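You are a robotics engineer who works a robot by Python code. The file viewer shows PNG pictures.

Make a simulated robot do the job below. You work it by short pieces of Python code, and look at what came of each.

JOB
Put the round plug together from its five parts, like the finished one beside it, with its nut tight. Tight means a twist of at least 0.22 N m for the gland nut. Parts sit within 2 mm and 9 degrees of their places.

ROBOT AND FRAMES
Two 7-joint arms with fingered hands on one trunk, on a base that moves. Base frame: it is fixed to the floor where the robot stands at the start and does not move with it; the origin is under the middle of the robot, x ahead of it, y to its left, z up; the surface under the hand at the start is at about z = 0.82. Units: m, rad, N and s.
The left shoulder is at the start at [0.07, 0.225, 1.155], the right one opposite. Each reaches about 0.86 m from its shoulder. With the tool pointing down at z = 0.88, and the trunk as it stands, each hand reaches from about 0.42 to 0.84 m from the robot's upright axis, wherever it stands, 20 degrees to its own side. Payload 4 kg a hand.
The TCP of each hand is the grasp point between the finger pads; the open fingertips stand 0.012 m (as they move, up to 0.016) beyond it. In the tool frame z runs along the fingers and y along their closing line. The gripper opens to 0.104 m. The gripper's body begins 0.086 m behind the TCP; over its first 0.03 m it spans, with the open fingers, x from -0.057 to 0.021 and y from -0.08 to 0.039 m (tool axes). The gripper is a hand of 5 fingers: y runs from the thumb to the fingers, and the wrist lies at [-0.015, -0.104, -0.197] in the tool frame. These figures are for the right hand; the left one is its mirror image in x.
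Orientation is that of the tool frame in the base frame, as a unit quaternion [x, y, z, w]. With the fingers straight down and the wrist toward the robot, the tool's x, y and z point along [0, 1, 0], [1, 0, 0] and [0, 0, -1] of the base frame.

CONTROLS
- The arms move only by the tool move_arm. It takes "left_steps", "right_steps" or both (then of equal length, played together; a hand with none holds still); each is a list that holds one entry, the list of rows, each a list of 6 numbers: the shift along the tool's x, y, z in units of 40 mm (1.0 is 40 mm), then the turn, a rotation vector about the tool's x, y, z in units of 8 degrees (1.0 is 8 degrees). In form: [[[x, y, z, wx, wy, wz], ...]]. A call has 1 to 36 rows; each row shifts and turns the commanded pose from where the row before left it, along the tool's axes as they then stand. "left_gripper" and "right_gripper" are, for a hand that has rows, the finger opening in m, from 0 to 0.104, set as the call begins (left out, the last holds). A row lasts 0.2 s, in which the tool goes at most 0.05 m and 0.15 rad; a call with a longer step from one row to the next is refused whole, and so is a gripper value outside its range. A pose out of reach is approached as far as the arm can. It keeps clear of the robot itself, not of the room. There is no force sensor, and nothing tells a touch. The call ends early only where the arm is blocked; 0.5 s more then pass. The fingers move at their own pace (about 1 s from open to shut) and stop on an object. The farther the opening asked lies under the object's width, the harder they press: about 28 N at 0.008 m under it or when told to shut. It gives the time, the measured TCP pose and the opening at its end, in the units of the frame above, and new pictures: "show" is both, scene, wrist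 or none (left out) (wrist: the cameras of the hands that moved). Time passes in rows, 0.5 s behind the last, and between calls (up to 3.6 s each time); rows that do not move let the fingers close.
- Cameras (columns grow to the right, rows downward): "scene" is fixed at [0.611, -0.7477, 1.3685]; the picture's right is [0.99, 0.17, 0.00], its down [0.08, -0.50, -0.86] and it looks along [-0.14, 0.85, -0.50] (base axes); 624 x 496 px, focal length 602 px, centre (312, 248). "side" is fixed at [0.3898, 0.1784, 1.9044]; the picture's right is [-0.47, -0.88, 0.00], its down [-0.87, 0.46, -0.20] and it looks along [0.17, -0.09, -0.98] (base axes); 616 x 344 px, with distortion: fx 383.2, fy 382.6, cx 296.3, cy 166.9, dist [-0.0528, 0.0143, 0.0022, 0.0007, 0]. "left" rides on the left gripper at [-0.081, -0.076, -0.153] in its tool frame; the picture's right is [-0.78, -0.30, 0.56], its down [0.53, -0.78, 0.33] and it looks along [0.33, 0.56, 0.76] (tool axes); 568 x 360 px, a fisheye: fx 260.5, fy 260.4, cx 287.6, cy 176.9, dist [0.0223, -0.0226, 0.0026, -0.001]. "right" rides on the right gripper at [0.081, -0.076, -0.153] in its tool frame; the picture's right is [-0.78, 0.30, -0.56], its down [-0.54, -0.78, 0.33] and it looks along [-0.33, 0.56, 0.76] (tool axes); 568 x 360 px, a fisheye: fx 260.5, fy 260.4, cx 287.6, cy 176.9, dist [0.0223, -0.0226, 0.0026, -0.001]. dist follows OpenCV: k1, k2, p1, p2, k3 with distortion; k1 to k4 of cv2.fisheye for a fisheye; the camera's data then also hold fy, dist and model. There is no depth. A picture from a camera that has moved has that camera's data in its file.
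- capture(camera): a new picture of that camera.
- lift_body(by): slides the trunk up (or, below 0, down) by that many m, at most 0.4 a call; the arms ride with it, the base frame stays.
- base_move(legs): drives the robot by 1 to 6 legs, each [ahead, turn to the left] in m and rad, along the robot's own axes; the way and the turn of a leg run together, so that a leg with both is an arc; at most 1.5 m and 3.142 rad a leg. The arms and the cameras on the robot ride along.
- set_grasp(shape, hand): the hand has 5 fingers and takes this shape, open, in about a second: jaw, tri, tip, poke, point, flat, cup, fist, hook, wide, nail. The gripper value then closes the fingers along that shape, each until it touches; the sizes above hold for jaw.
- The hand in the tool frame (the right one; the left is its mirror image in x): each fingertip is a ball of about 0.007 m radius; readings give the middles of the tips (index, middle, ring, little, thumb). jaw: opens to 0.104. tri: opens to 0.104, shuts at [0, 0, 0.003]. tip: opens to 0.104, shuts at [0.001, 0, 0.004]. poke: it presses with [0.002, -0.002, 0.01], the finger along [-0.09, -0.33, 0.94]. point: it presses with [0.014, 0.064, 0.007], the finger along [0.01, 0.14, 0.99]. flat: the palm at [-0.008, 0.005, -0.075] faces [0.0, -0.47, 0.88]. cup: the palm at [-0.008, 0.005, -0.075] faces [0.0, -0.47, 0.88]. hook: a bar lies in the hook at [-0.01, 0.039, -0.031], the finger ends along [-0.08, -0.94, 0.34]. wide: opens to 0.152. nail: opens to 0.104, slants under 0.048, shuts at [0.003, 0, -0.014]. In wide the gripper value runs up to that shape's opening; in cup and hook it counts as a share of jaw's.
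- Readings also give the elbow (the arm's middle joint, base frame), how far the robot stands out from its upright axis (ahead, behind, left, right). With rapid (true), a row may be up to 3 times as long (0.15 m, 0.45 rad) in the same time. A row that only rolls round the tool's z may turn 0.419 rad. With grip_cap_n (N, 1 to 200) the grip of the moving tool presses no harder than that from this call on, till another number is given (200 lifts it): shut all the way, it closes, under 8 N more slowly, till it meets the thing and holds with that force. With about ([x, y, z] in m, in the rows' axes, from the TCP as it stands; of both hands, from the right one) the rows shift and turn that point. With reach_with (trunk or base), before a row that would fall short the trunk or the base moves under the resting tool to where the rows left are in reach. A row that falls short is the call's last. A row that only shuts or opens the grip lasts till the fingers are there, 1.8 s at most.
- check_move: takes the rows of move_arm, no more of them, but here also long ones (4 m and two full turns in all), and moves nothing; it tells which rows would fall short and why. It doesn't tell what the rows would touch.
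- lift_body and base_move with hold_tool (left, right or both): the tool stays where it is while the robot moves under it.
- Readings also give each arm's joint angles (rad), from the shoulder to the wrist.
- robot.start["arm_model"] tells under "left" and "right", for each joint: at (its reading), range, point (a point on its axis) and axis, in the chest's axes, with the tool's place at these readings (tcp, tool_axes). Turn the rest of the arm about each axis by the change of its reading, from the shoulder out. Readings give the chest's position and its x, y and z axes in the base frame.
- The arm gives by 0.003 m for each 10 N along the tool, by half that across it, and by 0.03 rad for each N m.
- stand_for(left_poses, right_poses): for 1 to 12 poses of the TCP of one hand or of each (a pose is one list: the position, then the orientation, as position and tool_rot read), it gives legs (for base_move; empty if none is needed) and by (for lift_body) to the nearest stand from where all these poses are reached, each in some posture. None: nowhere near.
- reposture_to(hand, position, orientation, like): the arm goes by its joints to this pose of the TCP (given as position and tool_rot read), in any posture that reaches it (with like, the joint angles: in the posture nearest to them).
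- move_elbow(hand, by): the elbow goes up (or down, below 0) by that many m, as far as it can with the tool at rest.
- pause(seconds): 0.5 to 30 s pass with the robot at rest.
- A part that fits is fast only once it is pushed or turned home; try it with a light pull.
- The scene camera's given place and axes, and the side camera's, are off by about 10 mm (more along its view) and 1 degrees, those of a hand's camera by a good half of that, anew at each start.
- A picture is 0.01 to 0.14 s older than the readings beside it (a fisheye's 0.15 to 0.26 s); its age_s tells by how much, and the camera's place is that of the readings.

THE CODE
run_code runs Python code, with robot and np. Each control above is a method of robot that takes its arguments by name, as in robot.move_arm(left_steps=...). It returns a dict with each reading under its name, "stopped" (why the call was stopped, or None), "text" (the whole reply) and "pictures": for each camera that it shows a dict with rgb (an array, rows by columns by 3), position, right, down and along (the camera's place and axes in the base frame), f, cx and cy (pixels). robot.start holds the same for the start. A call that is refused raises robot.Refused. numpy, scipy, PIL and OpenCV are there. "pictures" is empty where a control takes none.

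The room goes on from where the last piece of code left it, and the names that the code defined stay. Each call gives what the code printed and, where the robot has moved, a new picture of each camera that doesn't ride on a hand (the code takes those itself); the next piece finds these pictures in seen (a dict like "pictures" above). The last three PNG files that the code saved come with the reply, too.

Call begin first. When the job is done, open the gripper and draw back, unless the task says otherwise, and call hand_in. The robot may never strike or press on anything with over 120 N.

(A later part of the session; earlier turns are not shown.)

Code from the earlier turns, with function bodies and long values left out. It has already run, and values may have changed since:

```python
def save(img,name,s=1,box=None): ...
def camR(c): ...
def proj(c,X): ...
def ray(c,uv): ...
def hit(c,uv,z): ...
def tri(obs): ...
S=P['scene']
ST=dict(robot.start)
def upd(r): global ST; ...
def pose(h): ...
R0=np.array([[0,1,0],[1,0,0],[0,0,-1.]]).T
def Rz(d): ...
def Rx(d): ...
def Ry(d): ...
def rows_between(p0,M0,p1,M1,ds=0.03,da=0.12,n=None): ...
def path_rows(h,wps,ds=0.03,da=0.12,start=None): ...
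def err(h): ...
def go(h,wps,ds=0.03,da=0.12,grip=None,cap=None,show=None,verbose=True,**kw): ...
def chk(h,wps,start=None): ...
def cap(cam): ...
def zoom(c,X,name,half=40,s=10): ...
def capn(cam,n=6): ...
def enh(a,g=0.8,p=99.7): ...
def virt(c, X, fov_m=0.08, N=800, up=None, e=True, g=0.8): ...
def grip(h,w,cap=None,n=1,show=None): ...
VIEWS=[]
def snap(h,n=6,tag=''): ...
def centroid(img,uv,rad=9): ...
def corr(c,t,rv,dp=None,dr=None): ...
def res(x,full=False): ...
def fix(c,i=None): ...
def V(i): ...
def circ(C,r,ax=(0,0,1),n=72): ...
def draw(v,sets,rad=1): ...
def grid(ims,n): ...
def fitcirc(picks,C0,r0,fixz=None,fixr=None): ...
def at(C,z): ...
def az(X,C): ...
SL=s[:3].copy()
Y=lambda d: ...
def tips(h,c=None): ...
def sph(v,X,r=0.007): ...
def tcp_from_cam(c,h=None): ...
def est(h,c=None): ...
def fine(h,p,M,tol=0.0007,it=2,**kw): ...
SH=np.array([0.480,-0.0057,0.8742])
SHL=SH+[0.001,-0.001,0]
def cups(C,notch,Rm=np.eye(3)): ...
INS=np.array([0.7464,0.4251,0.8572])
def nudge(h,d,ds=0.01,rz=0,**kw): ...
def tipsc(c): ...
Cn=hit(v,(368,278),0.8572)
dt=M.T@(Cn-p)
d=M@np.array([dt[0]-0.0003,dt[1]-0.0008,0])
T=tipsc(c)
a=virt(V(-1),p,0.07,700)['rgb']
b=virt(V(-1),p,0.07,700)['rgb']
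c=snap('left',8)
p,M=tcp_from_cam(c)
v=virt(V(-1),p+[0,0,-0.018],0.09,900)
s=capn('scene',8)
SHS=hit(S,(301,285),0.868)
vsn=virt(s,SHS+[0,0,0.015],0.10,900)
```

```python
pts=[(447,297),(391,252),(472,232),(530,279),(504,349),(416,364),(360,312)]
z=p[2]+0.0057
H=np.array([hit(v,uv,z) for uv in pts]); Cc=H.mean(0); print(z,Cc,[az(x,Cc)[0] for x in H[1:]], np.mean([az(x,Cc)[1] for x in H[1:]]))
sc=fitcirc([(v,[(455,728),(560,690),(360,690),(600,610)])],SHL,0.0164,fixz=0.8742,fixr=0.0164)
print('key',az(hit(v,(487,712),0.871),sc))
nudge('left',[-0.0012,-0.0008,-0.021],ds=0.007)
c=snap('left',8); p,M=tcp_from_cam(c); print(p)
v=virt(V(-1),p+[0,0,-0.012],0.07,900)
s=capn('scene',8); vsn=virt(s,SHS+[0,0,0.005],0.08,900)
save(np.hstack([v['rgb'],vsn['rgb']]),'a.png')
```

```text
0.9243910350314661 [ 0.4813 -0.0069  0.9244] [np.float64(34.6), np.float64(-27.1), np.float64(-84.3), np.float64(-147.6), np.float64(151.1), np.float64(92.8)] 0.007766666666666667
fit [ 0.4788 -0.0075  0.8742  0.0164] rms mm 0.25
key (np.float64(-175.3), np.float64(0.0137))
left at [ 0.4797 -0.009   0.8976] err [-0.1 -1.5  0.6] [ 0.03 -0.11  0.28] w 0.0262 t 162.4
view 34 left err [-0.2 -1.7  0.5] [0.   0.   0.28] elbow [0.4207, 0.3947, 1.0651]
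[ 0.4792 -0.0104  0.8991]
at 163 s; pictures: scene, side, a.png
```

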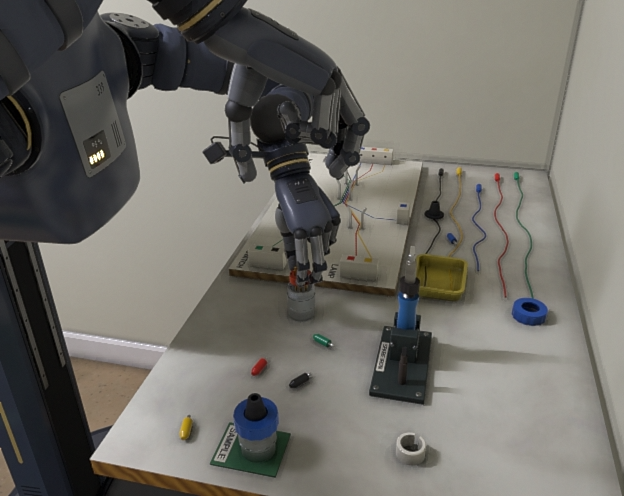

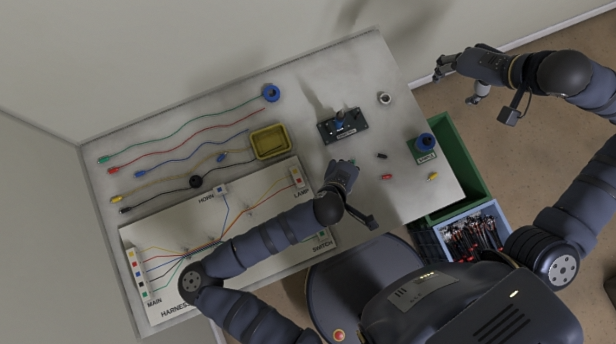

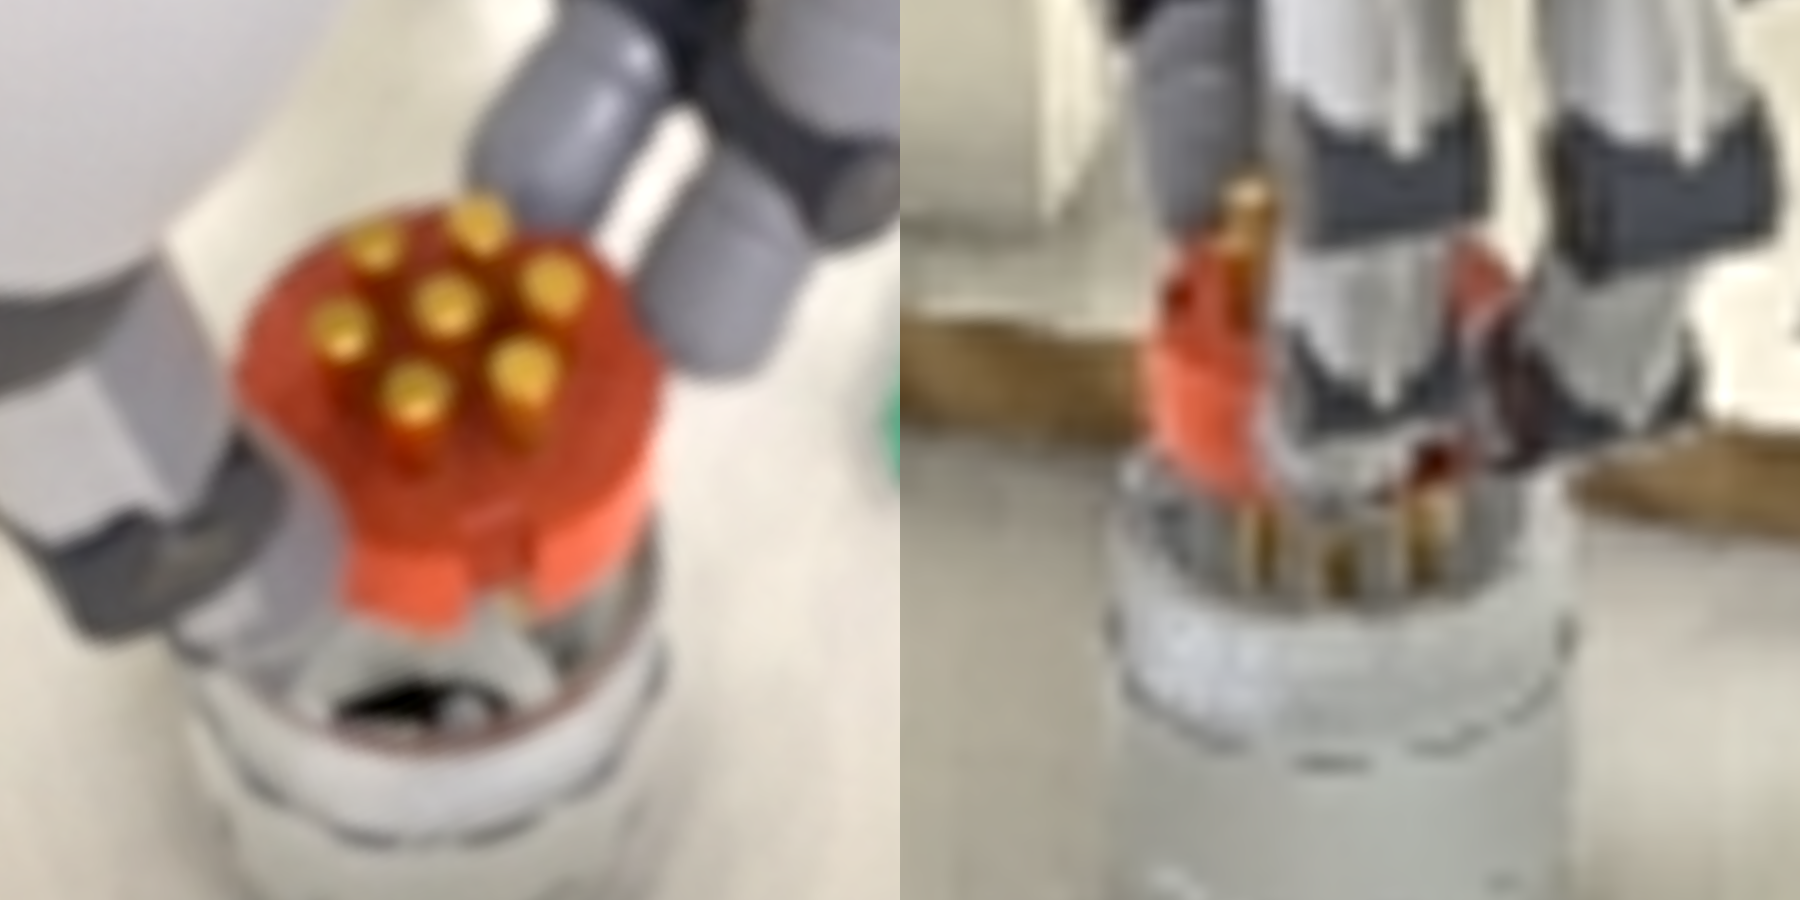

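```python
def look2(h,off=(0,0,-0.012),f1=0.07,f2=0.08,zs=0.005,n=6):
    global v,vsn,p,M,c
    c=snap(h,n); p,M=tcp_from_cam(c); print('cam tcp',p,'meas',c['meas'][0],'w',ST[h+'_gripper_width'])
    v=virt(V(-1),p+np.array(off),f1,800)
    s=capn('scene',n); vsn=virt(s,SHS+[0,0,zs],f2,800)
    save(np.hstack([v['rgb'],vsn['rgb']]),'a.png')
nudge('left',[0.0001,0.0021,-0.006],ds=0.004)
look2('left')
```

```text
left at [ 0.4792 -0.0069  0.8926] err [-0.7 -1.5  1.6] [0.   0.   0.28] w 0.0262 t 163.6
view 35 left err [-0.8 -1.4  1.7] [0.   0.   0.28] elbow [0.4161, 0.3962, 1.0619]
cam tcp [ 0.4791 -0.0074  0.8914] meas [ 0.4791 -0.0068  0.8927] w 0.0262
at 164 s; pictures: scene, side, a.png
```

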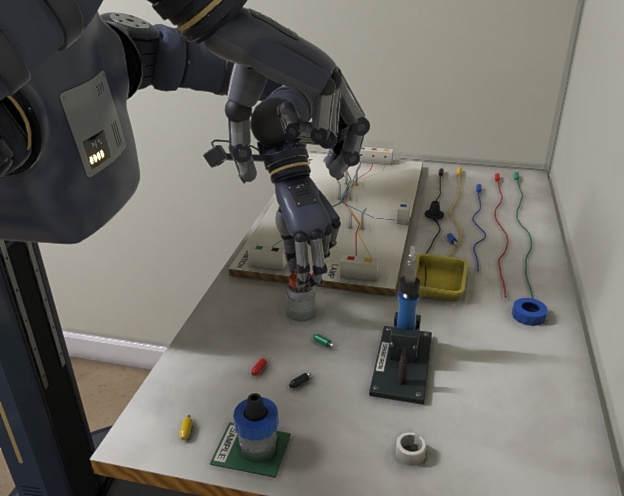

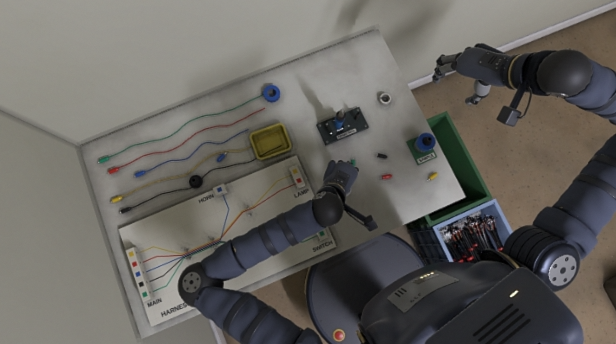

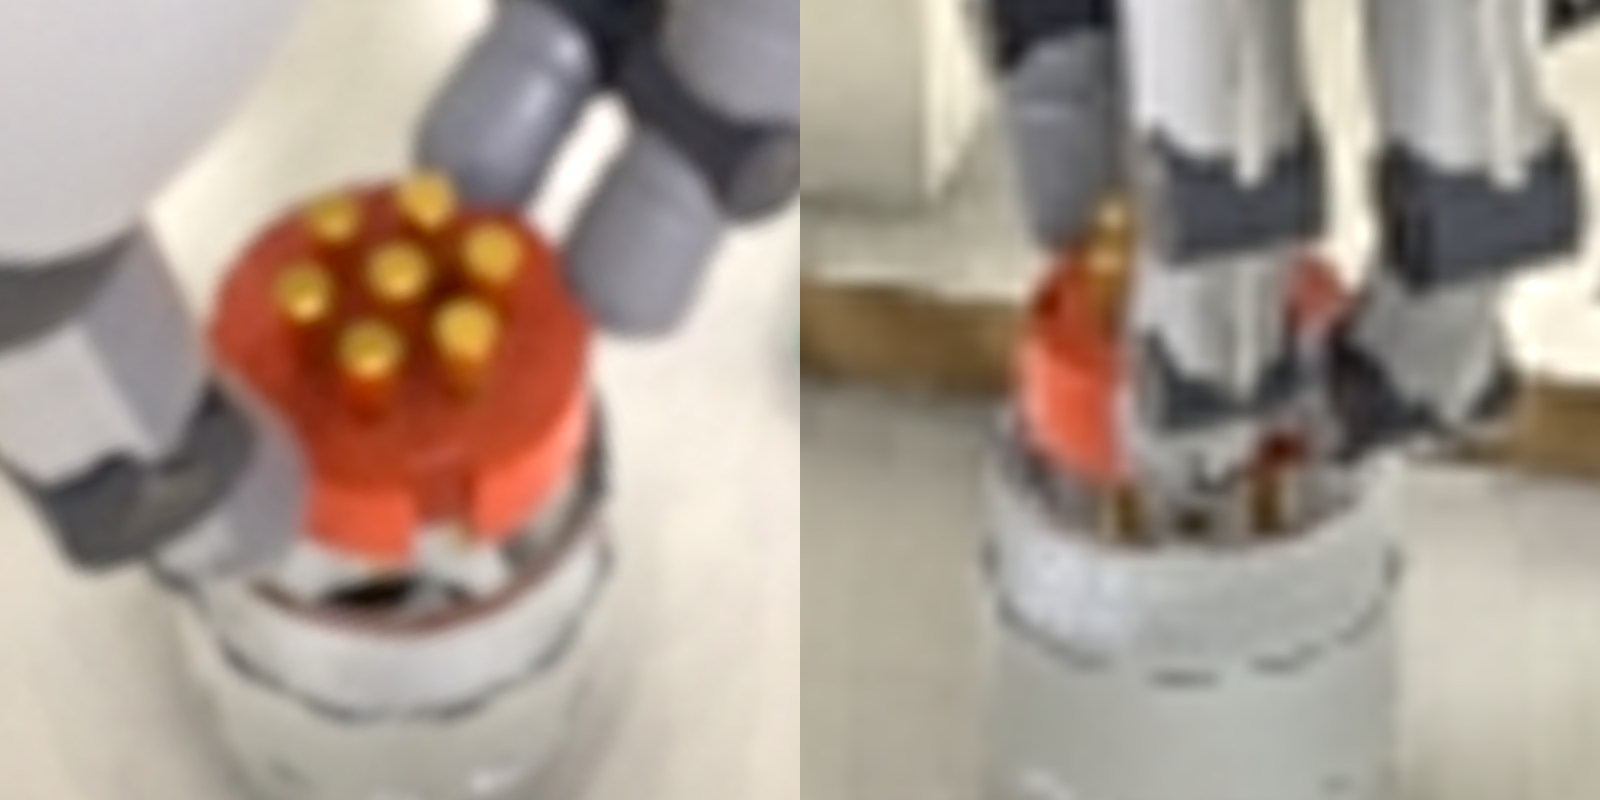

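```python
nudge('left',[-0.0002,0.0008,-0.006],ds=0.003)
look2('left')
```

```text
left at [ 0.48   -0.0048  0.8873] err [ 0.3 -0.2  2.3] [0.   0.   0.28] w 0.0262 t 164.9
view 36 left err [ 0.2 -0.3  2.6] [0.   0.   0.28] elbow [0.4151, 0.3957, 1.0573]
cam tcp [ 0.4778 -0.0054  0.8885] meas [ 0.4799 -0.0049  0.8876] w 0.0262
at 165 s; pictures: scene, side, a.png
```

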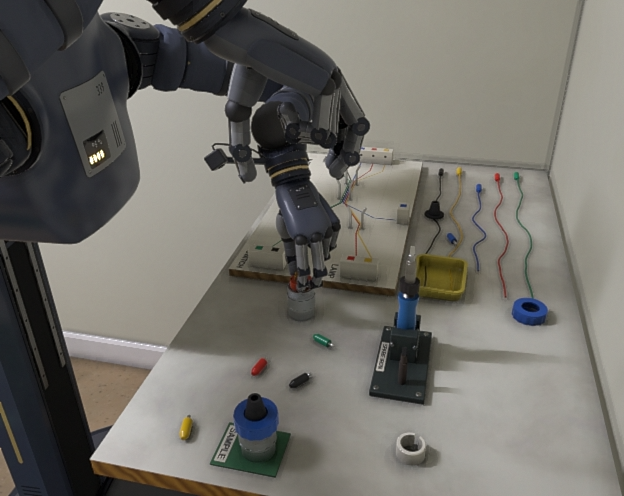

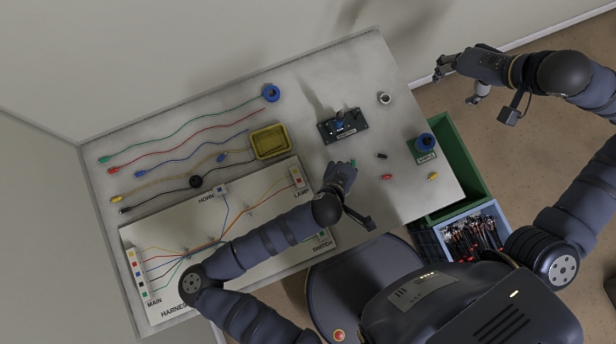

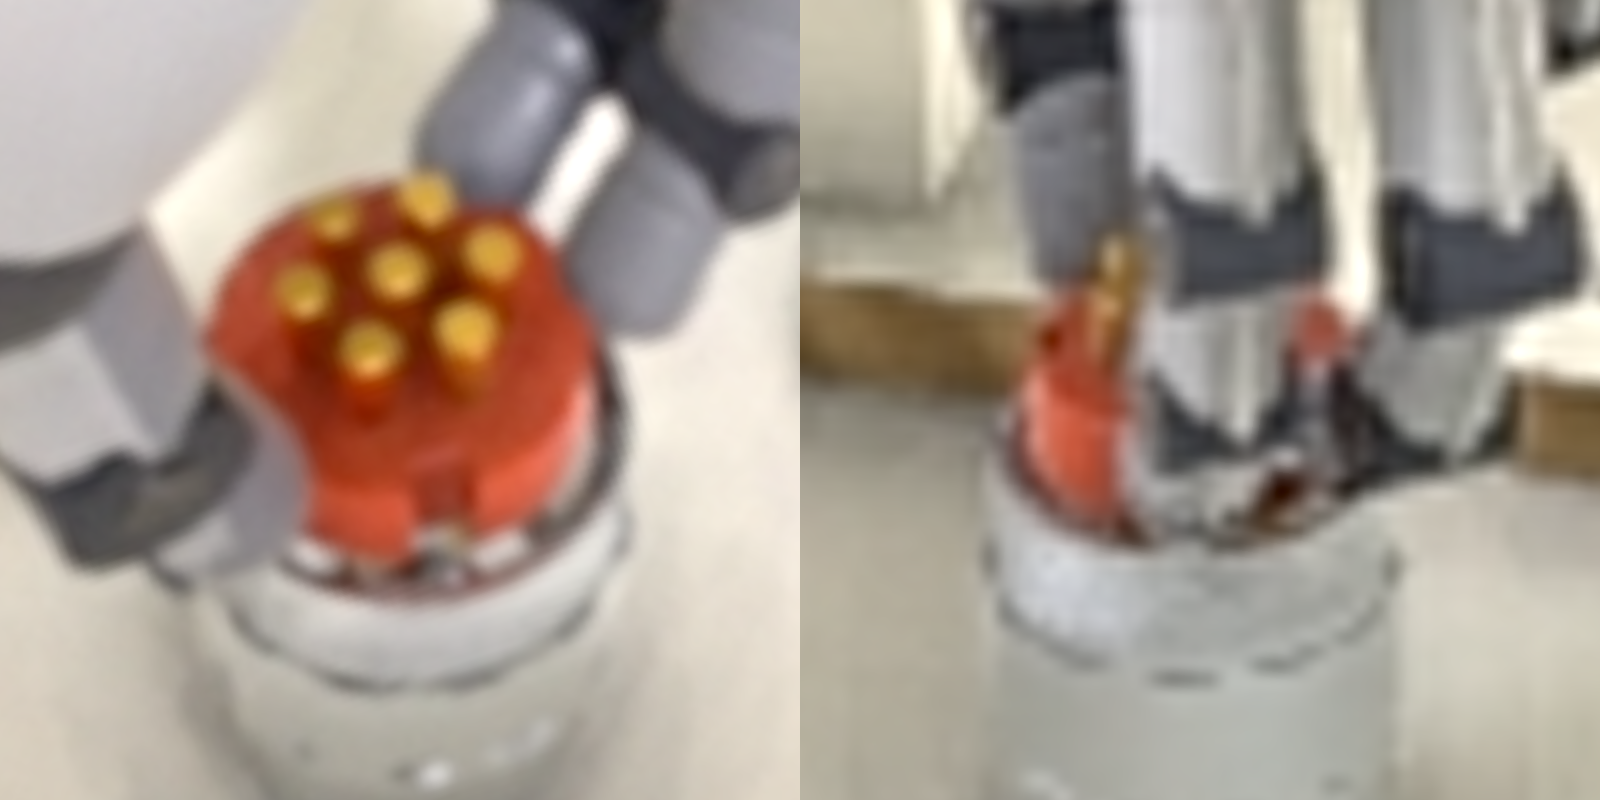

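```python
nudge('left',[-0.0002,-0.0005,-0.004],ds=0.002)
look2('left')
```

```text
left at [ 0.4776 -0.0068  0.8831] err [-1.9 -1.7  2.1] [-0.07 -0.14  0.28] w 0.0266 t 166.5
view 37 left err [-1.9 -1.7  2.1] [-0.07 -0.14  0.28] elbow [0.4146, 0.3992, 1.0624]
cam tcp [ 0.4791 -0.0072  0.8839] meas [ 0.4776 -0.0068  0.8831] w 0.0266
at 167 s; pictures: scene, side, a.png
```

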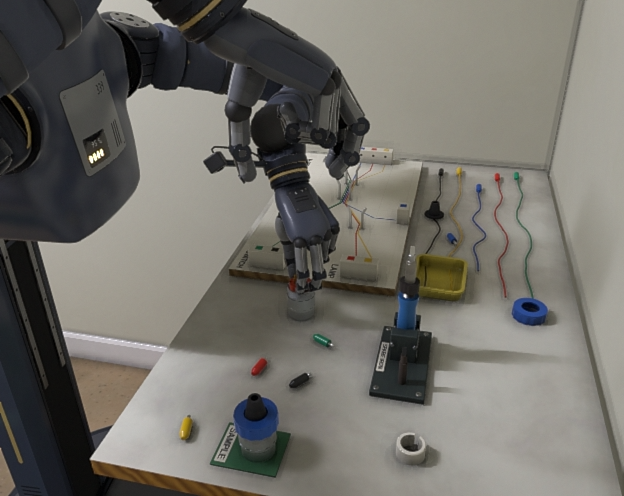

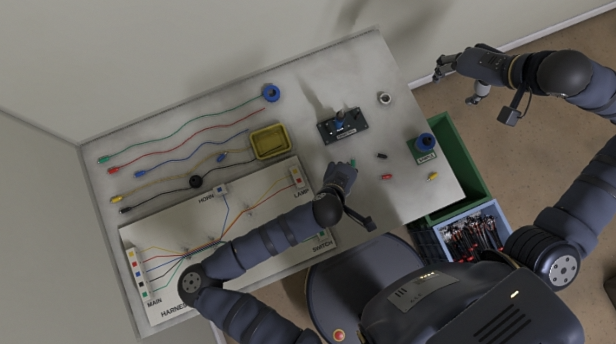

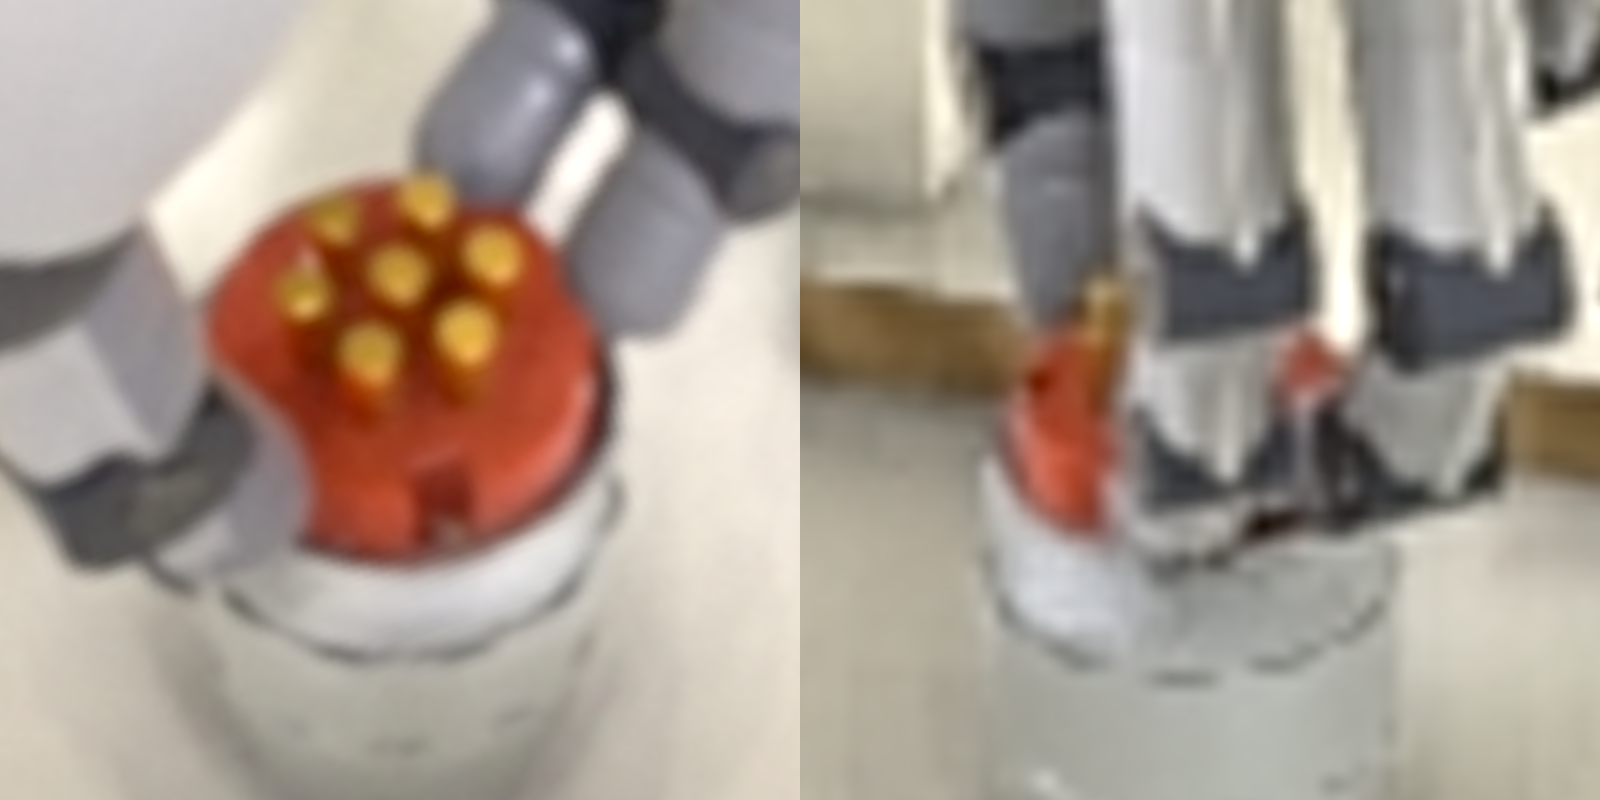

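```python
nudge('left',[0.0005,0.0,-0.0025],ds=0.0015)
look2('left')
```

```text
left at [ 0.4779 -0.0063  0.8828] err [-2.1 -1.2  4.3] [ 0.1  -0.33  0.02] w 0.0269 t 167.6
view 38 left err [-2.  -1.2  4.3] [ 0.03 -0.47  0.02] elbow [0.4147, 0.3986, 1.0646]
cam tcp [ 0.4786 -0.0069  0.8832] meas [ 0.478  -0.0063  0.8828] w 0.0269
at 168 s; pictures: scene, side, a.png
```

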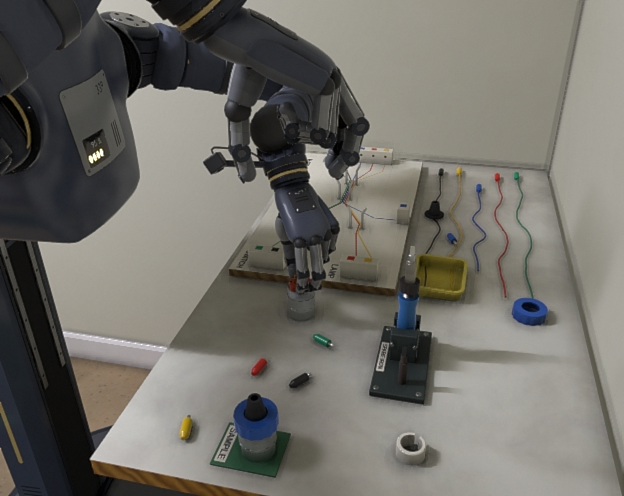

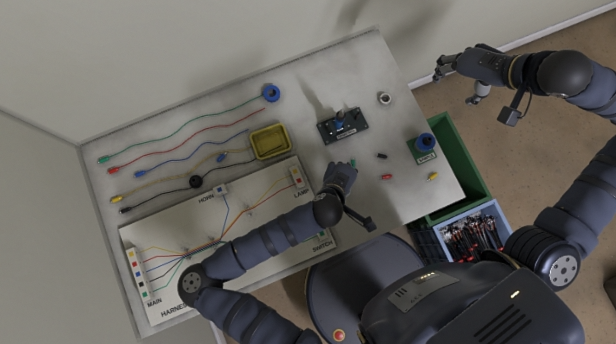

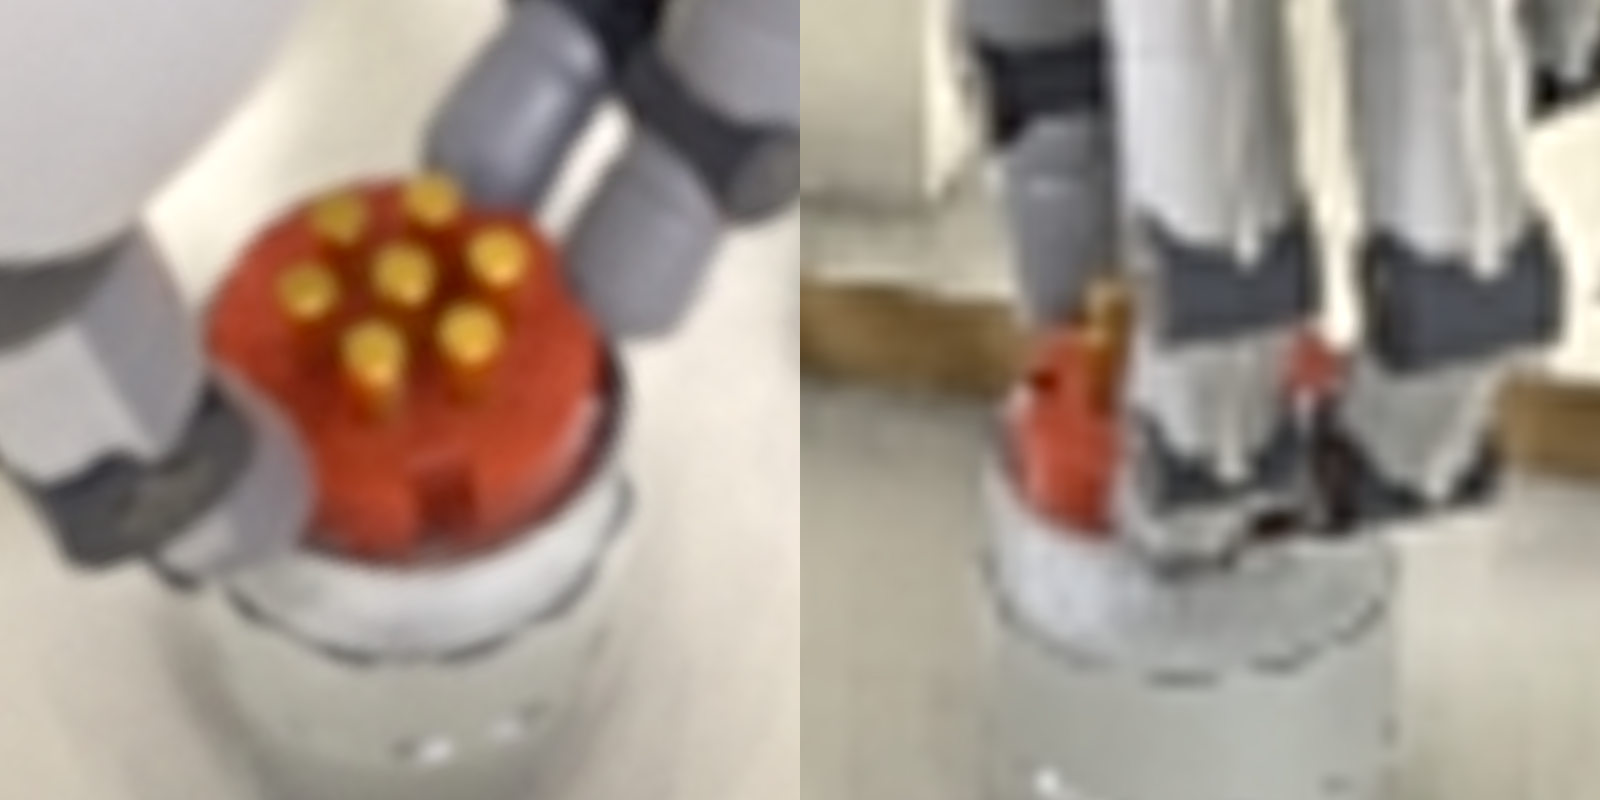

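```python
nudge('left',[0,0,0.002],ds=0.002)
grip('left',0.042,n=2)
look2('left')
```

```text
left at [ 0.4786 -0.0054  0.8832] err [-1.4 -0.3  2.7] [ 0.18 -0.18  0.02] w 0.0273 t 168.7
left w 0.0424 tips [[-0.0083, 0.0278, 0.0036], [0.008, 0.0286, 0.0037], [0.0257, -0.0073, -0.0561], [0.0361, -0.0095, -0.062], [0.0, -0.0295, 0.0031]]
view 39 left err [-1.3 -0.4  2.5] [ 0.18 -0.18  0.02] elbow [0.4171, 0.3961, 1.063]
cam tcp [ 0.4784 -0.0076  0.8824] meas [ 0.4787 -0.0055  0.883 ] w 0.0424
at 171 s; pictures: scene, side, a.png
```

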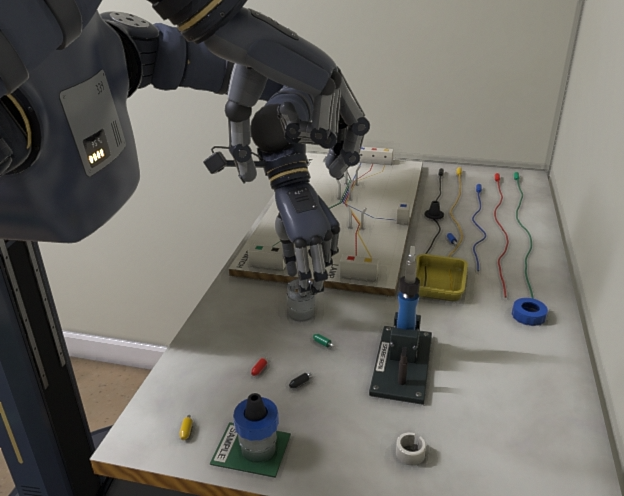

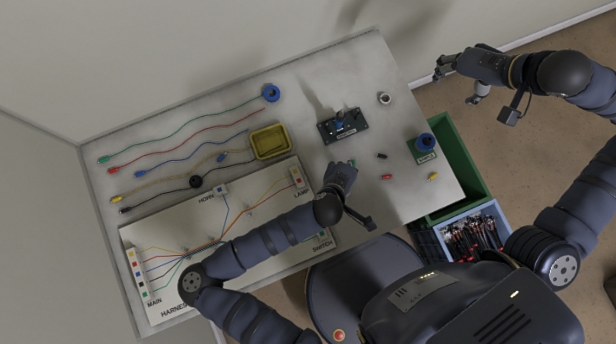

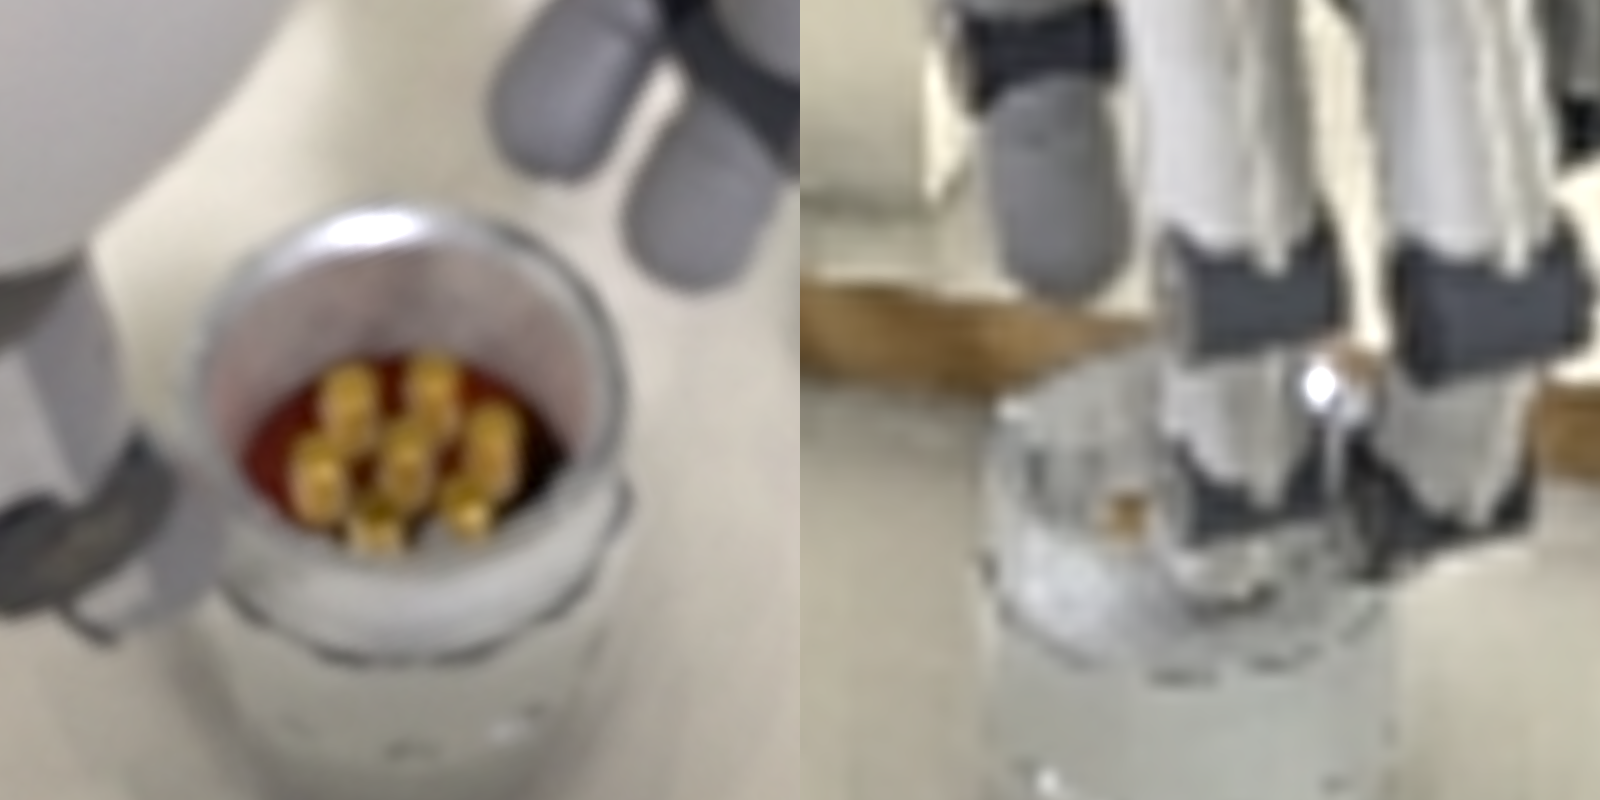

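```python
def zon(vv,uv,Cxy):
    d=ray(vv,uv); o=vv['position']; t=np.dot(np.array(Cxy[:2])-o[:2],d[:2])/np.dot(d[:2],d[:2]); return o+t*d
sc=fitcirc([(v,[(400,245),(212,400),(597,400),(405,562)])],SHL,0.0164,fixz=0.8742,fixr=0.0164)
print('cup top',zon(v,(405,455),sc))
nudge('left',[0,0,0.05],ds=0.015)
M=Rx(15)@R0; p=np.array([0.556,0.112,0.905])
go('left',[([0.52,0.07,0.96],Y(-20)),(p+[0,0,0.04],M),(p,M)]); snap('left',8)
go('left',[(p+[0.0,0.04,0],M)]); snap('left',8)
vs=[virt(V(i),SH,0.05,700,up=np.array([1.,0,0])) for i in (-2,-1)]
save(grid([draw(v,[circ(SH,0.0164)]) for v in vs],2),'a.png')
```

```text
fit [ 0.4762 -0.0077  0.8742  0.0164] rms mm 0.05
cup top [ 0.4762 -0.0077  0.8648]
left at [ 0.4795 -0.0061  0.9327] err [-0.5 -1.   2.2] [ 0.18 -0.18  0.02] w 0.0424 t 172.1
left at [0.556  0.1102 0.9065] err [ 0.  -1.8  1.5] [ 0.29 -0.15 -0.1 ] w 0.0424 t 175.0
view 40 left err [-0.2 -1.7  1.9] [ 0.29 -0.15 -0.1 ] elbow [0.4381, 0.3845, 1.1105]
left at [0.5545 0.1478 0.9079] err [-1.5 -4.2  2.9] [ 0.19 -0.08 -0.01] w 0.0424 t 176.3
view 41 left err [-1.5 -4.4  3.1] [ 0.27 -0.16 -0.02] elbow [0.4149, 0.42, 1.1125]
at 177 s; pictures: scene, side, a.png
```

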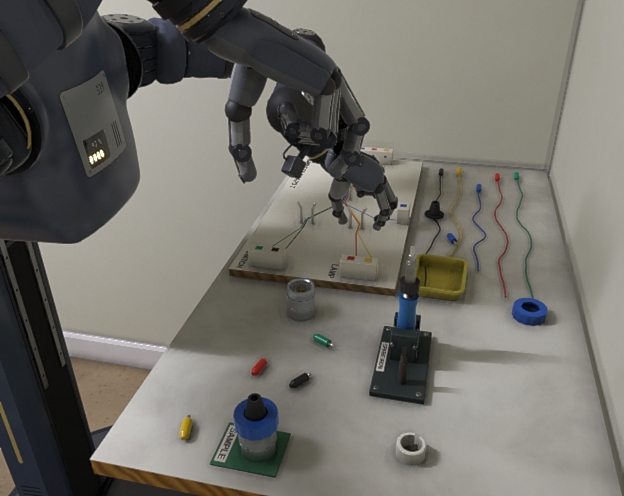

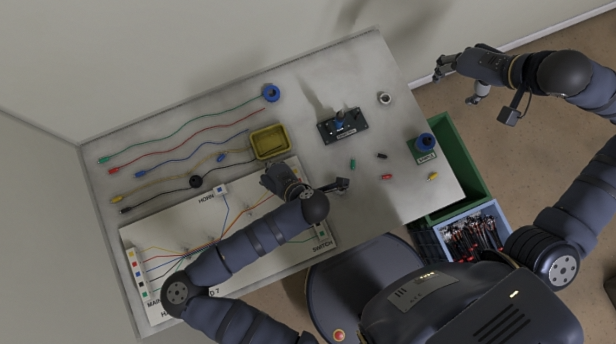

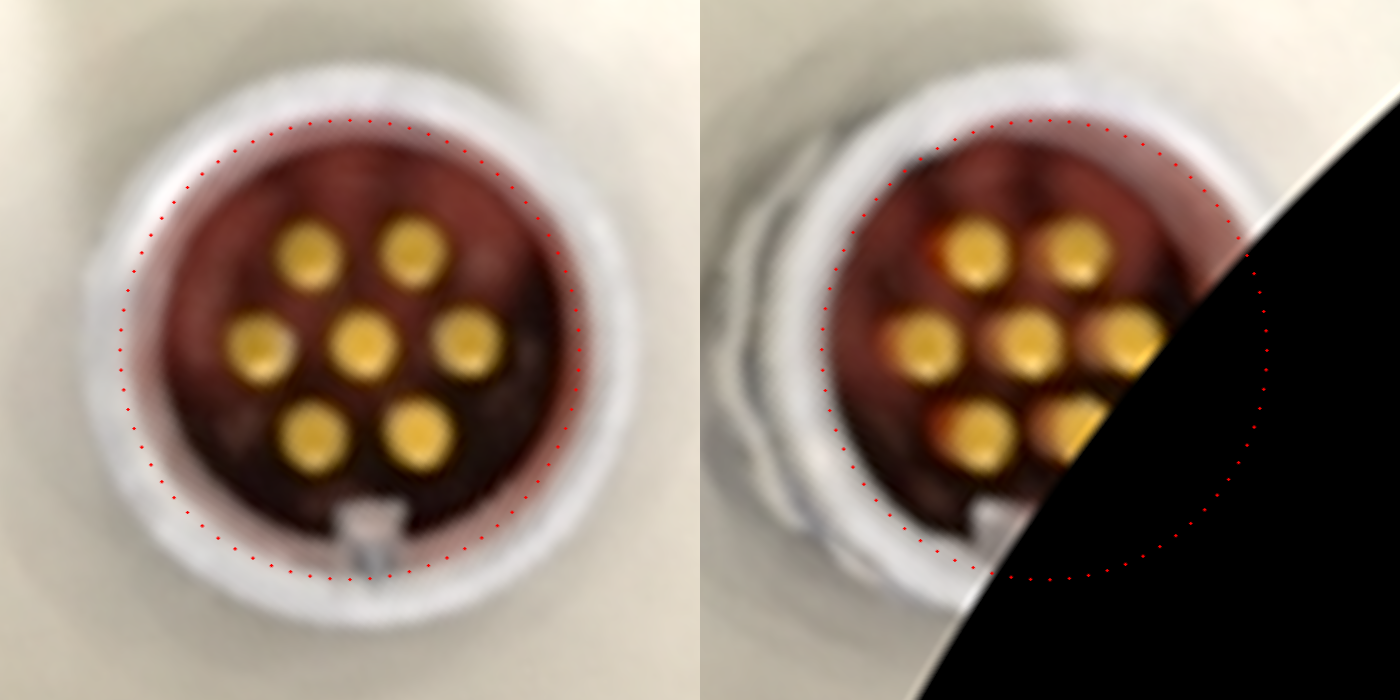

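```python
KEY=183.0
go('left',[([0.56,0.17,0.98],Rx(15)@R0),([0.62,0.30,1.0],R0)])
Ls=[([0.60,-0.28,1.08],Y(0)),([SL[0],SL[1],0.96],Y(-20)),([SL[0],SL[1],0.84],Y(-20)),([SL[0],SL[1],0.97],Y(-20)),([0.52,-0.2,0.97],Y(30)),([SH[0],SH[1],0.95],Y(103)),([SH[0],SH[1],0.885],Y(103))]
rr=chk('right',Ls)
grip('right',0.05,cap=7)
go('right',Ls[:2])
fine('right',[SL[0],SL[1],0.862],Y(-20),tol=0.001,it=1,ds=0.02)
c=snap('right',8); T=tipsc(c); print(tcp_from_cam(c)[0])
v=virt(V(-1),SL+[0,0,0.005],0.09,900)
save(draw(v,[circ(at(SL,0.84),0.016),circ(at(SL,0.84),0.012),sph(v,T[0]),sph(v,T[1]),sph(v,T[4])],1.5),'a.png')
```

```text
left at [0.6234 0.2958 1.0046] err [ 3.4 -4.2  4.6] [ 0.41 -0.08 -0.32] w 0.0424 t 179.0
every row is in reach
right fingertips at the last pose, as now bent (base frame): [[0.464, 0.029, 0.88], [0.481, 0.033, 0.88], [0.507, -0.007, 0.94], [0.518, -0.006, 0.946], [0.489, -0.044, 0.881]]
right w 0.0504 tips [[0.0075, 0.0314, 0.0036], [-0.0087, 0.032, 0.0049], [-0.0251, -0.0068, -0.0549], [-0.0361, -0.0086, -0.0623], [0.0001, -0.0321, 0.0029]]
right at [ 0.6498 -0.2568  0.9596] err [ 0.6 -1.4 -0.4] [ 0.03  0.16 -0.2 ] w 0.0504 t 182.6
right fine err [-0.3  0.2  0.4] 0.12 n 1 t 184.4
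view 42 right err [-0.2  0.8  1. ] [ 0.09  0.07 -0.11] elbow [0.3648, -0.4745, 1.1361]
[ 0.6488 -0.2557  0.8621]
at 185 s; pictures: scene, side, a.png
```

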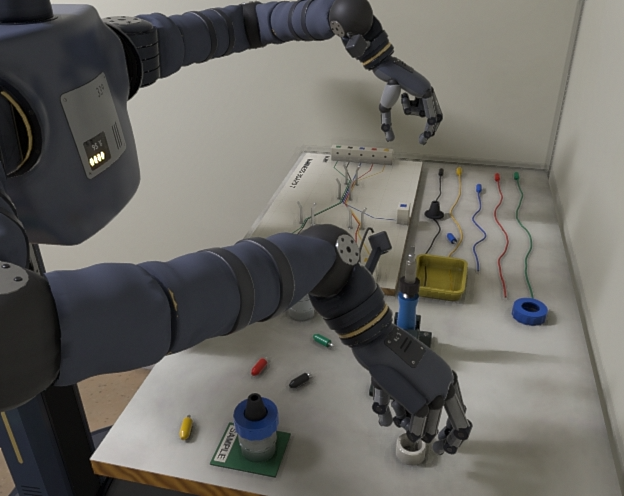

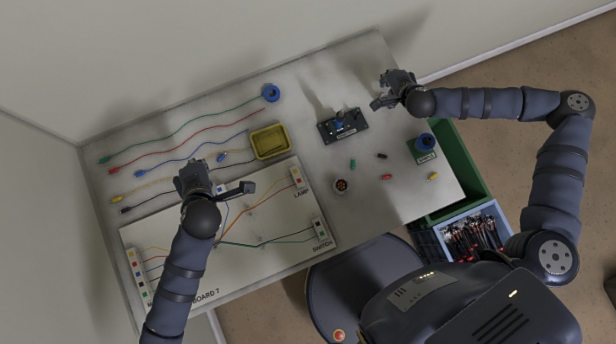

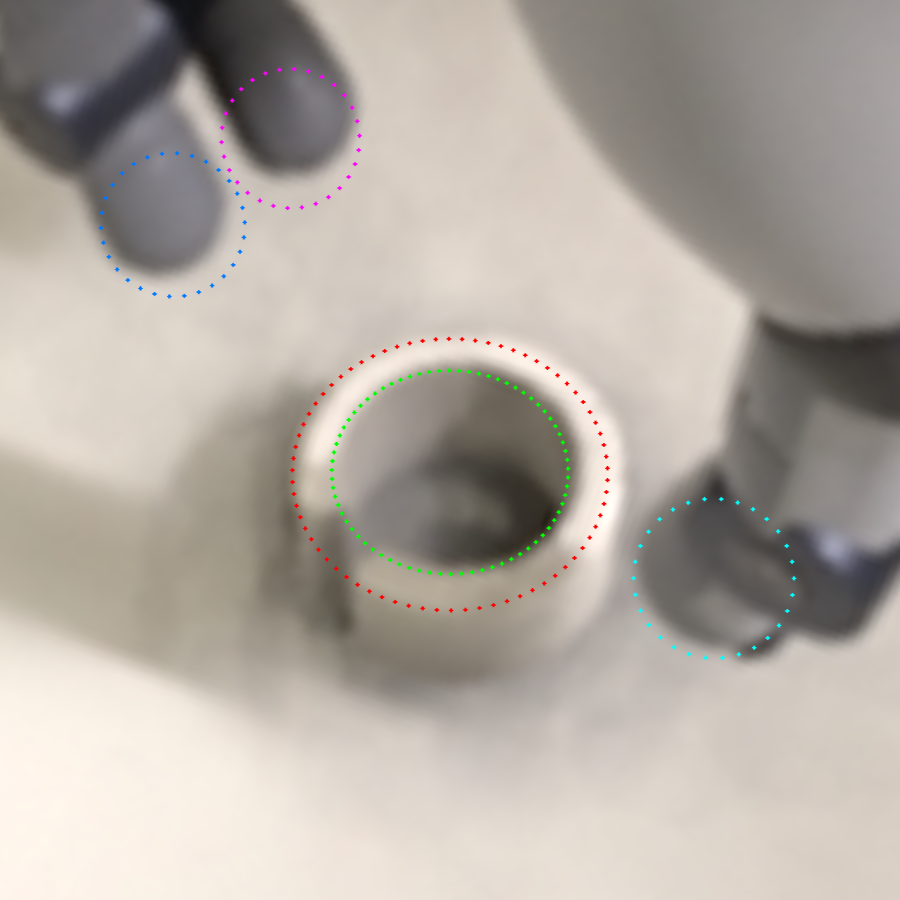

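```python
nudge('right',[-0.0008,-0.0002,-0.0222],ds=0.008)
grip('right',0.0,cap=7,n=3)
c=snap('right',6); T=tipsc(c); p,M=tcp_from_cam(c); print(p); ZG=(p[2]+c['meas'][0][2])/2
v=virt(V(-1),p,0.07,700); a=draw(v,[circ(at(p,0.84),0.016),sph(v,T[0]),sph(v,T[1]),sph(v,T[4])],1.5)
nudge('right',[0,0,0.02],ds=0.007)
c=snap('right',6); p,M=tcp_from_cam(c); print(p,ST['right_gripper_width'])
v=virt(V(-1),p,0.07,700)
save(np.hstack([a,v['rgb']]),'a.png')
```

```text
right at [ 0.6488 -0.2576  0.8403] err [ 0.4 -2.   0.5] [ 0.19  0.13 -0.11] w 0.0504 t 185.9
right w 0.0277 tips [[0.0085, 0.0201, 0.0039], [-0.0094, 0.0165, 0.0038], [-0.0254, -0.0074, -0.0572], [-0.0364, -0.0077, -0.0637], [0.0002, -0.0238, 0.0036]]
view 43 right err [ 0.2 -2.2  0.5] [ 0.09  0.07 -0.11] elbow [0.3666, -0.4752, 1.1212]
[ 0.6481 -0.2559  0.8401]
right at [ 0.6495 -0.2558  0.8579] err [ 1.1 -0.2 -1.9] [ 0.09  0.07 -0.11] w 0.0266 t 189.2
view 44 right err [ 1.1 -0.5 -2.1] [ 0.09  0.07 -0.11] elbow [0.363, -0.4755, 1.1328]
[ 0.6486 -0.2559  0.8592] 0.0266
at 190 s; pictures: scene, side, a.png
```

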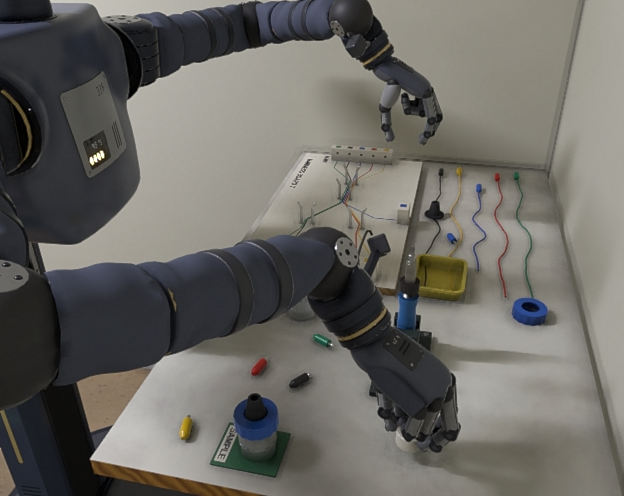

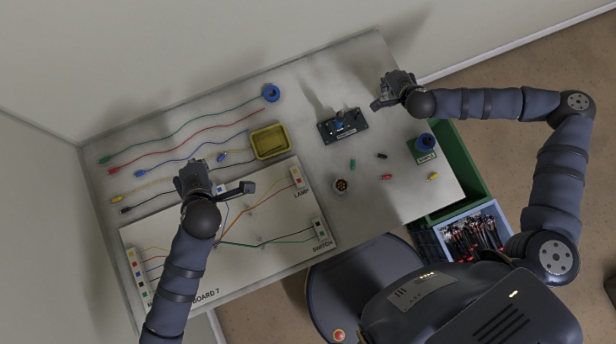

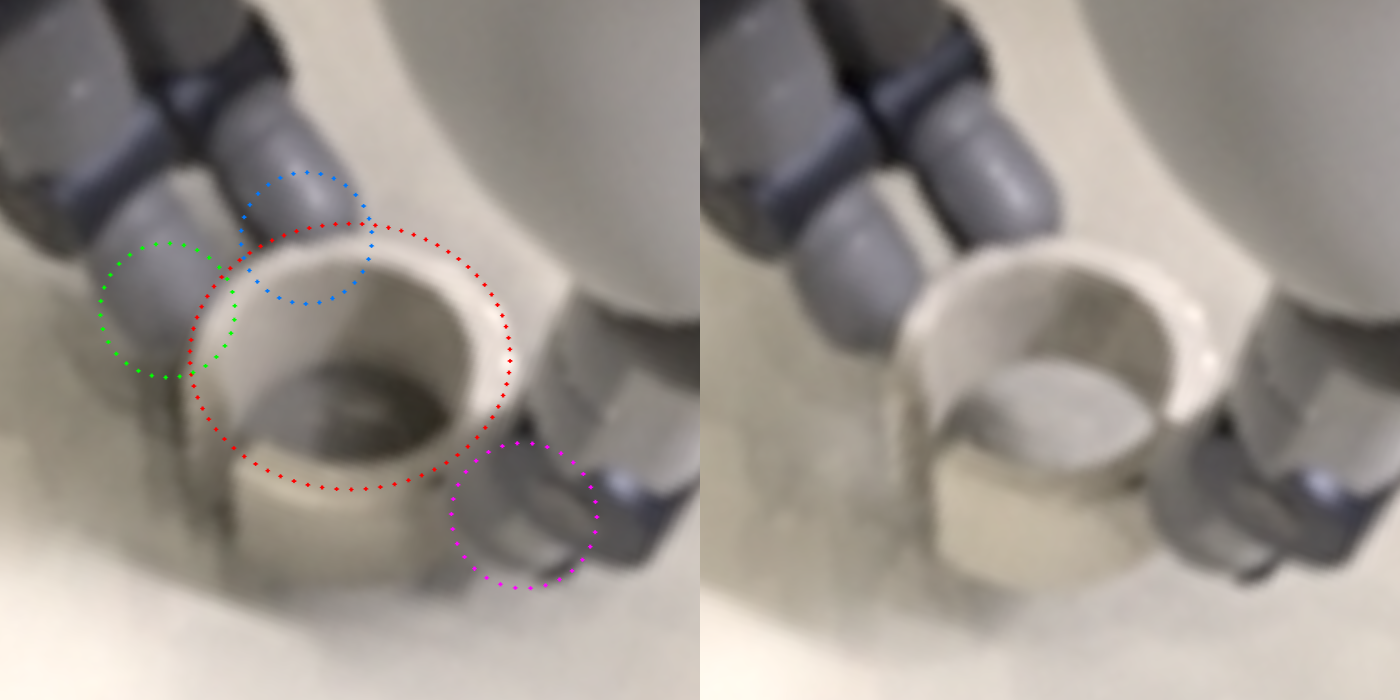

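```python
nudge('right',[0,0,0.11],ds=0.02)
go('right',[([0.53,-0.2,0.97],Y(30)),([SH[0],SH[1],0.95],Y(103))],ds=0.025)
fine('right',[SH[0],SH[1],0.912],Y(103),tol=0.001,it=1,ds=0.015)
c=snap('right',8); p,M=tcp_from_cam(c); print(p,ST['right_gripper_width'])
v=virt(V(-1),p+[0,0,-0.02],0.09,900)
save(draw(v,[circ(SH,0.0164),circ(p,0.016),circ(p,0.012)]),'a.png')
print(ST['right_elbow'],ST['right_fingertips'])
```

```text
right at [ 0.648  -0.258   0.9705] err [-0.4 -2.4  0.7] [ 0.09  0.07 -0.11] w 0.0254 t 191.4
right at [ 0.4778 -0.0067  0.9505] err [-2.2 -1.   0.5] [-0.23 -0.03 -0.03] w 0.0269 t 195.6
right fine err [ 0.4 -0.  -0.3] 0.16 n 1 t 197.0
view 45 right err [-0.2 -0.2 -0.2] [-0.1  -0.13 -0.14] elbow [0.4309, -0.4018, 1.1317]
[ 0.4812 -0.0056  0.9117] 0.0266
[0.4309, -0.4018, 1.1317] [[0.0081, 0.0177, 0.0034], [-0.0089, 0.0153, 0.004], [-0.0251, -0.0046, -0.0642], [-0.0369, -0.0057, -0.0694], [0.0002, -0.0238, 0.0036]]
at 198 s; pictures: scene, side, a.png
```

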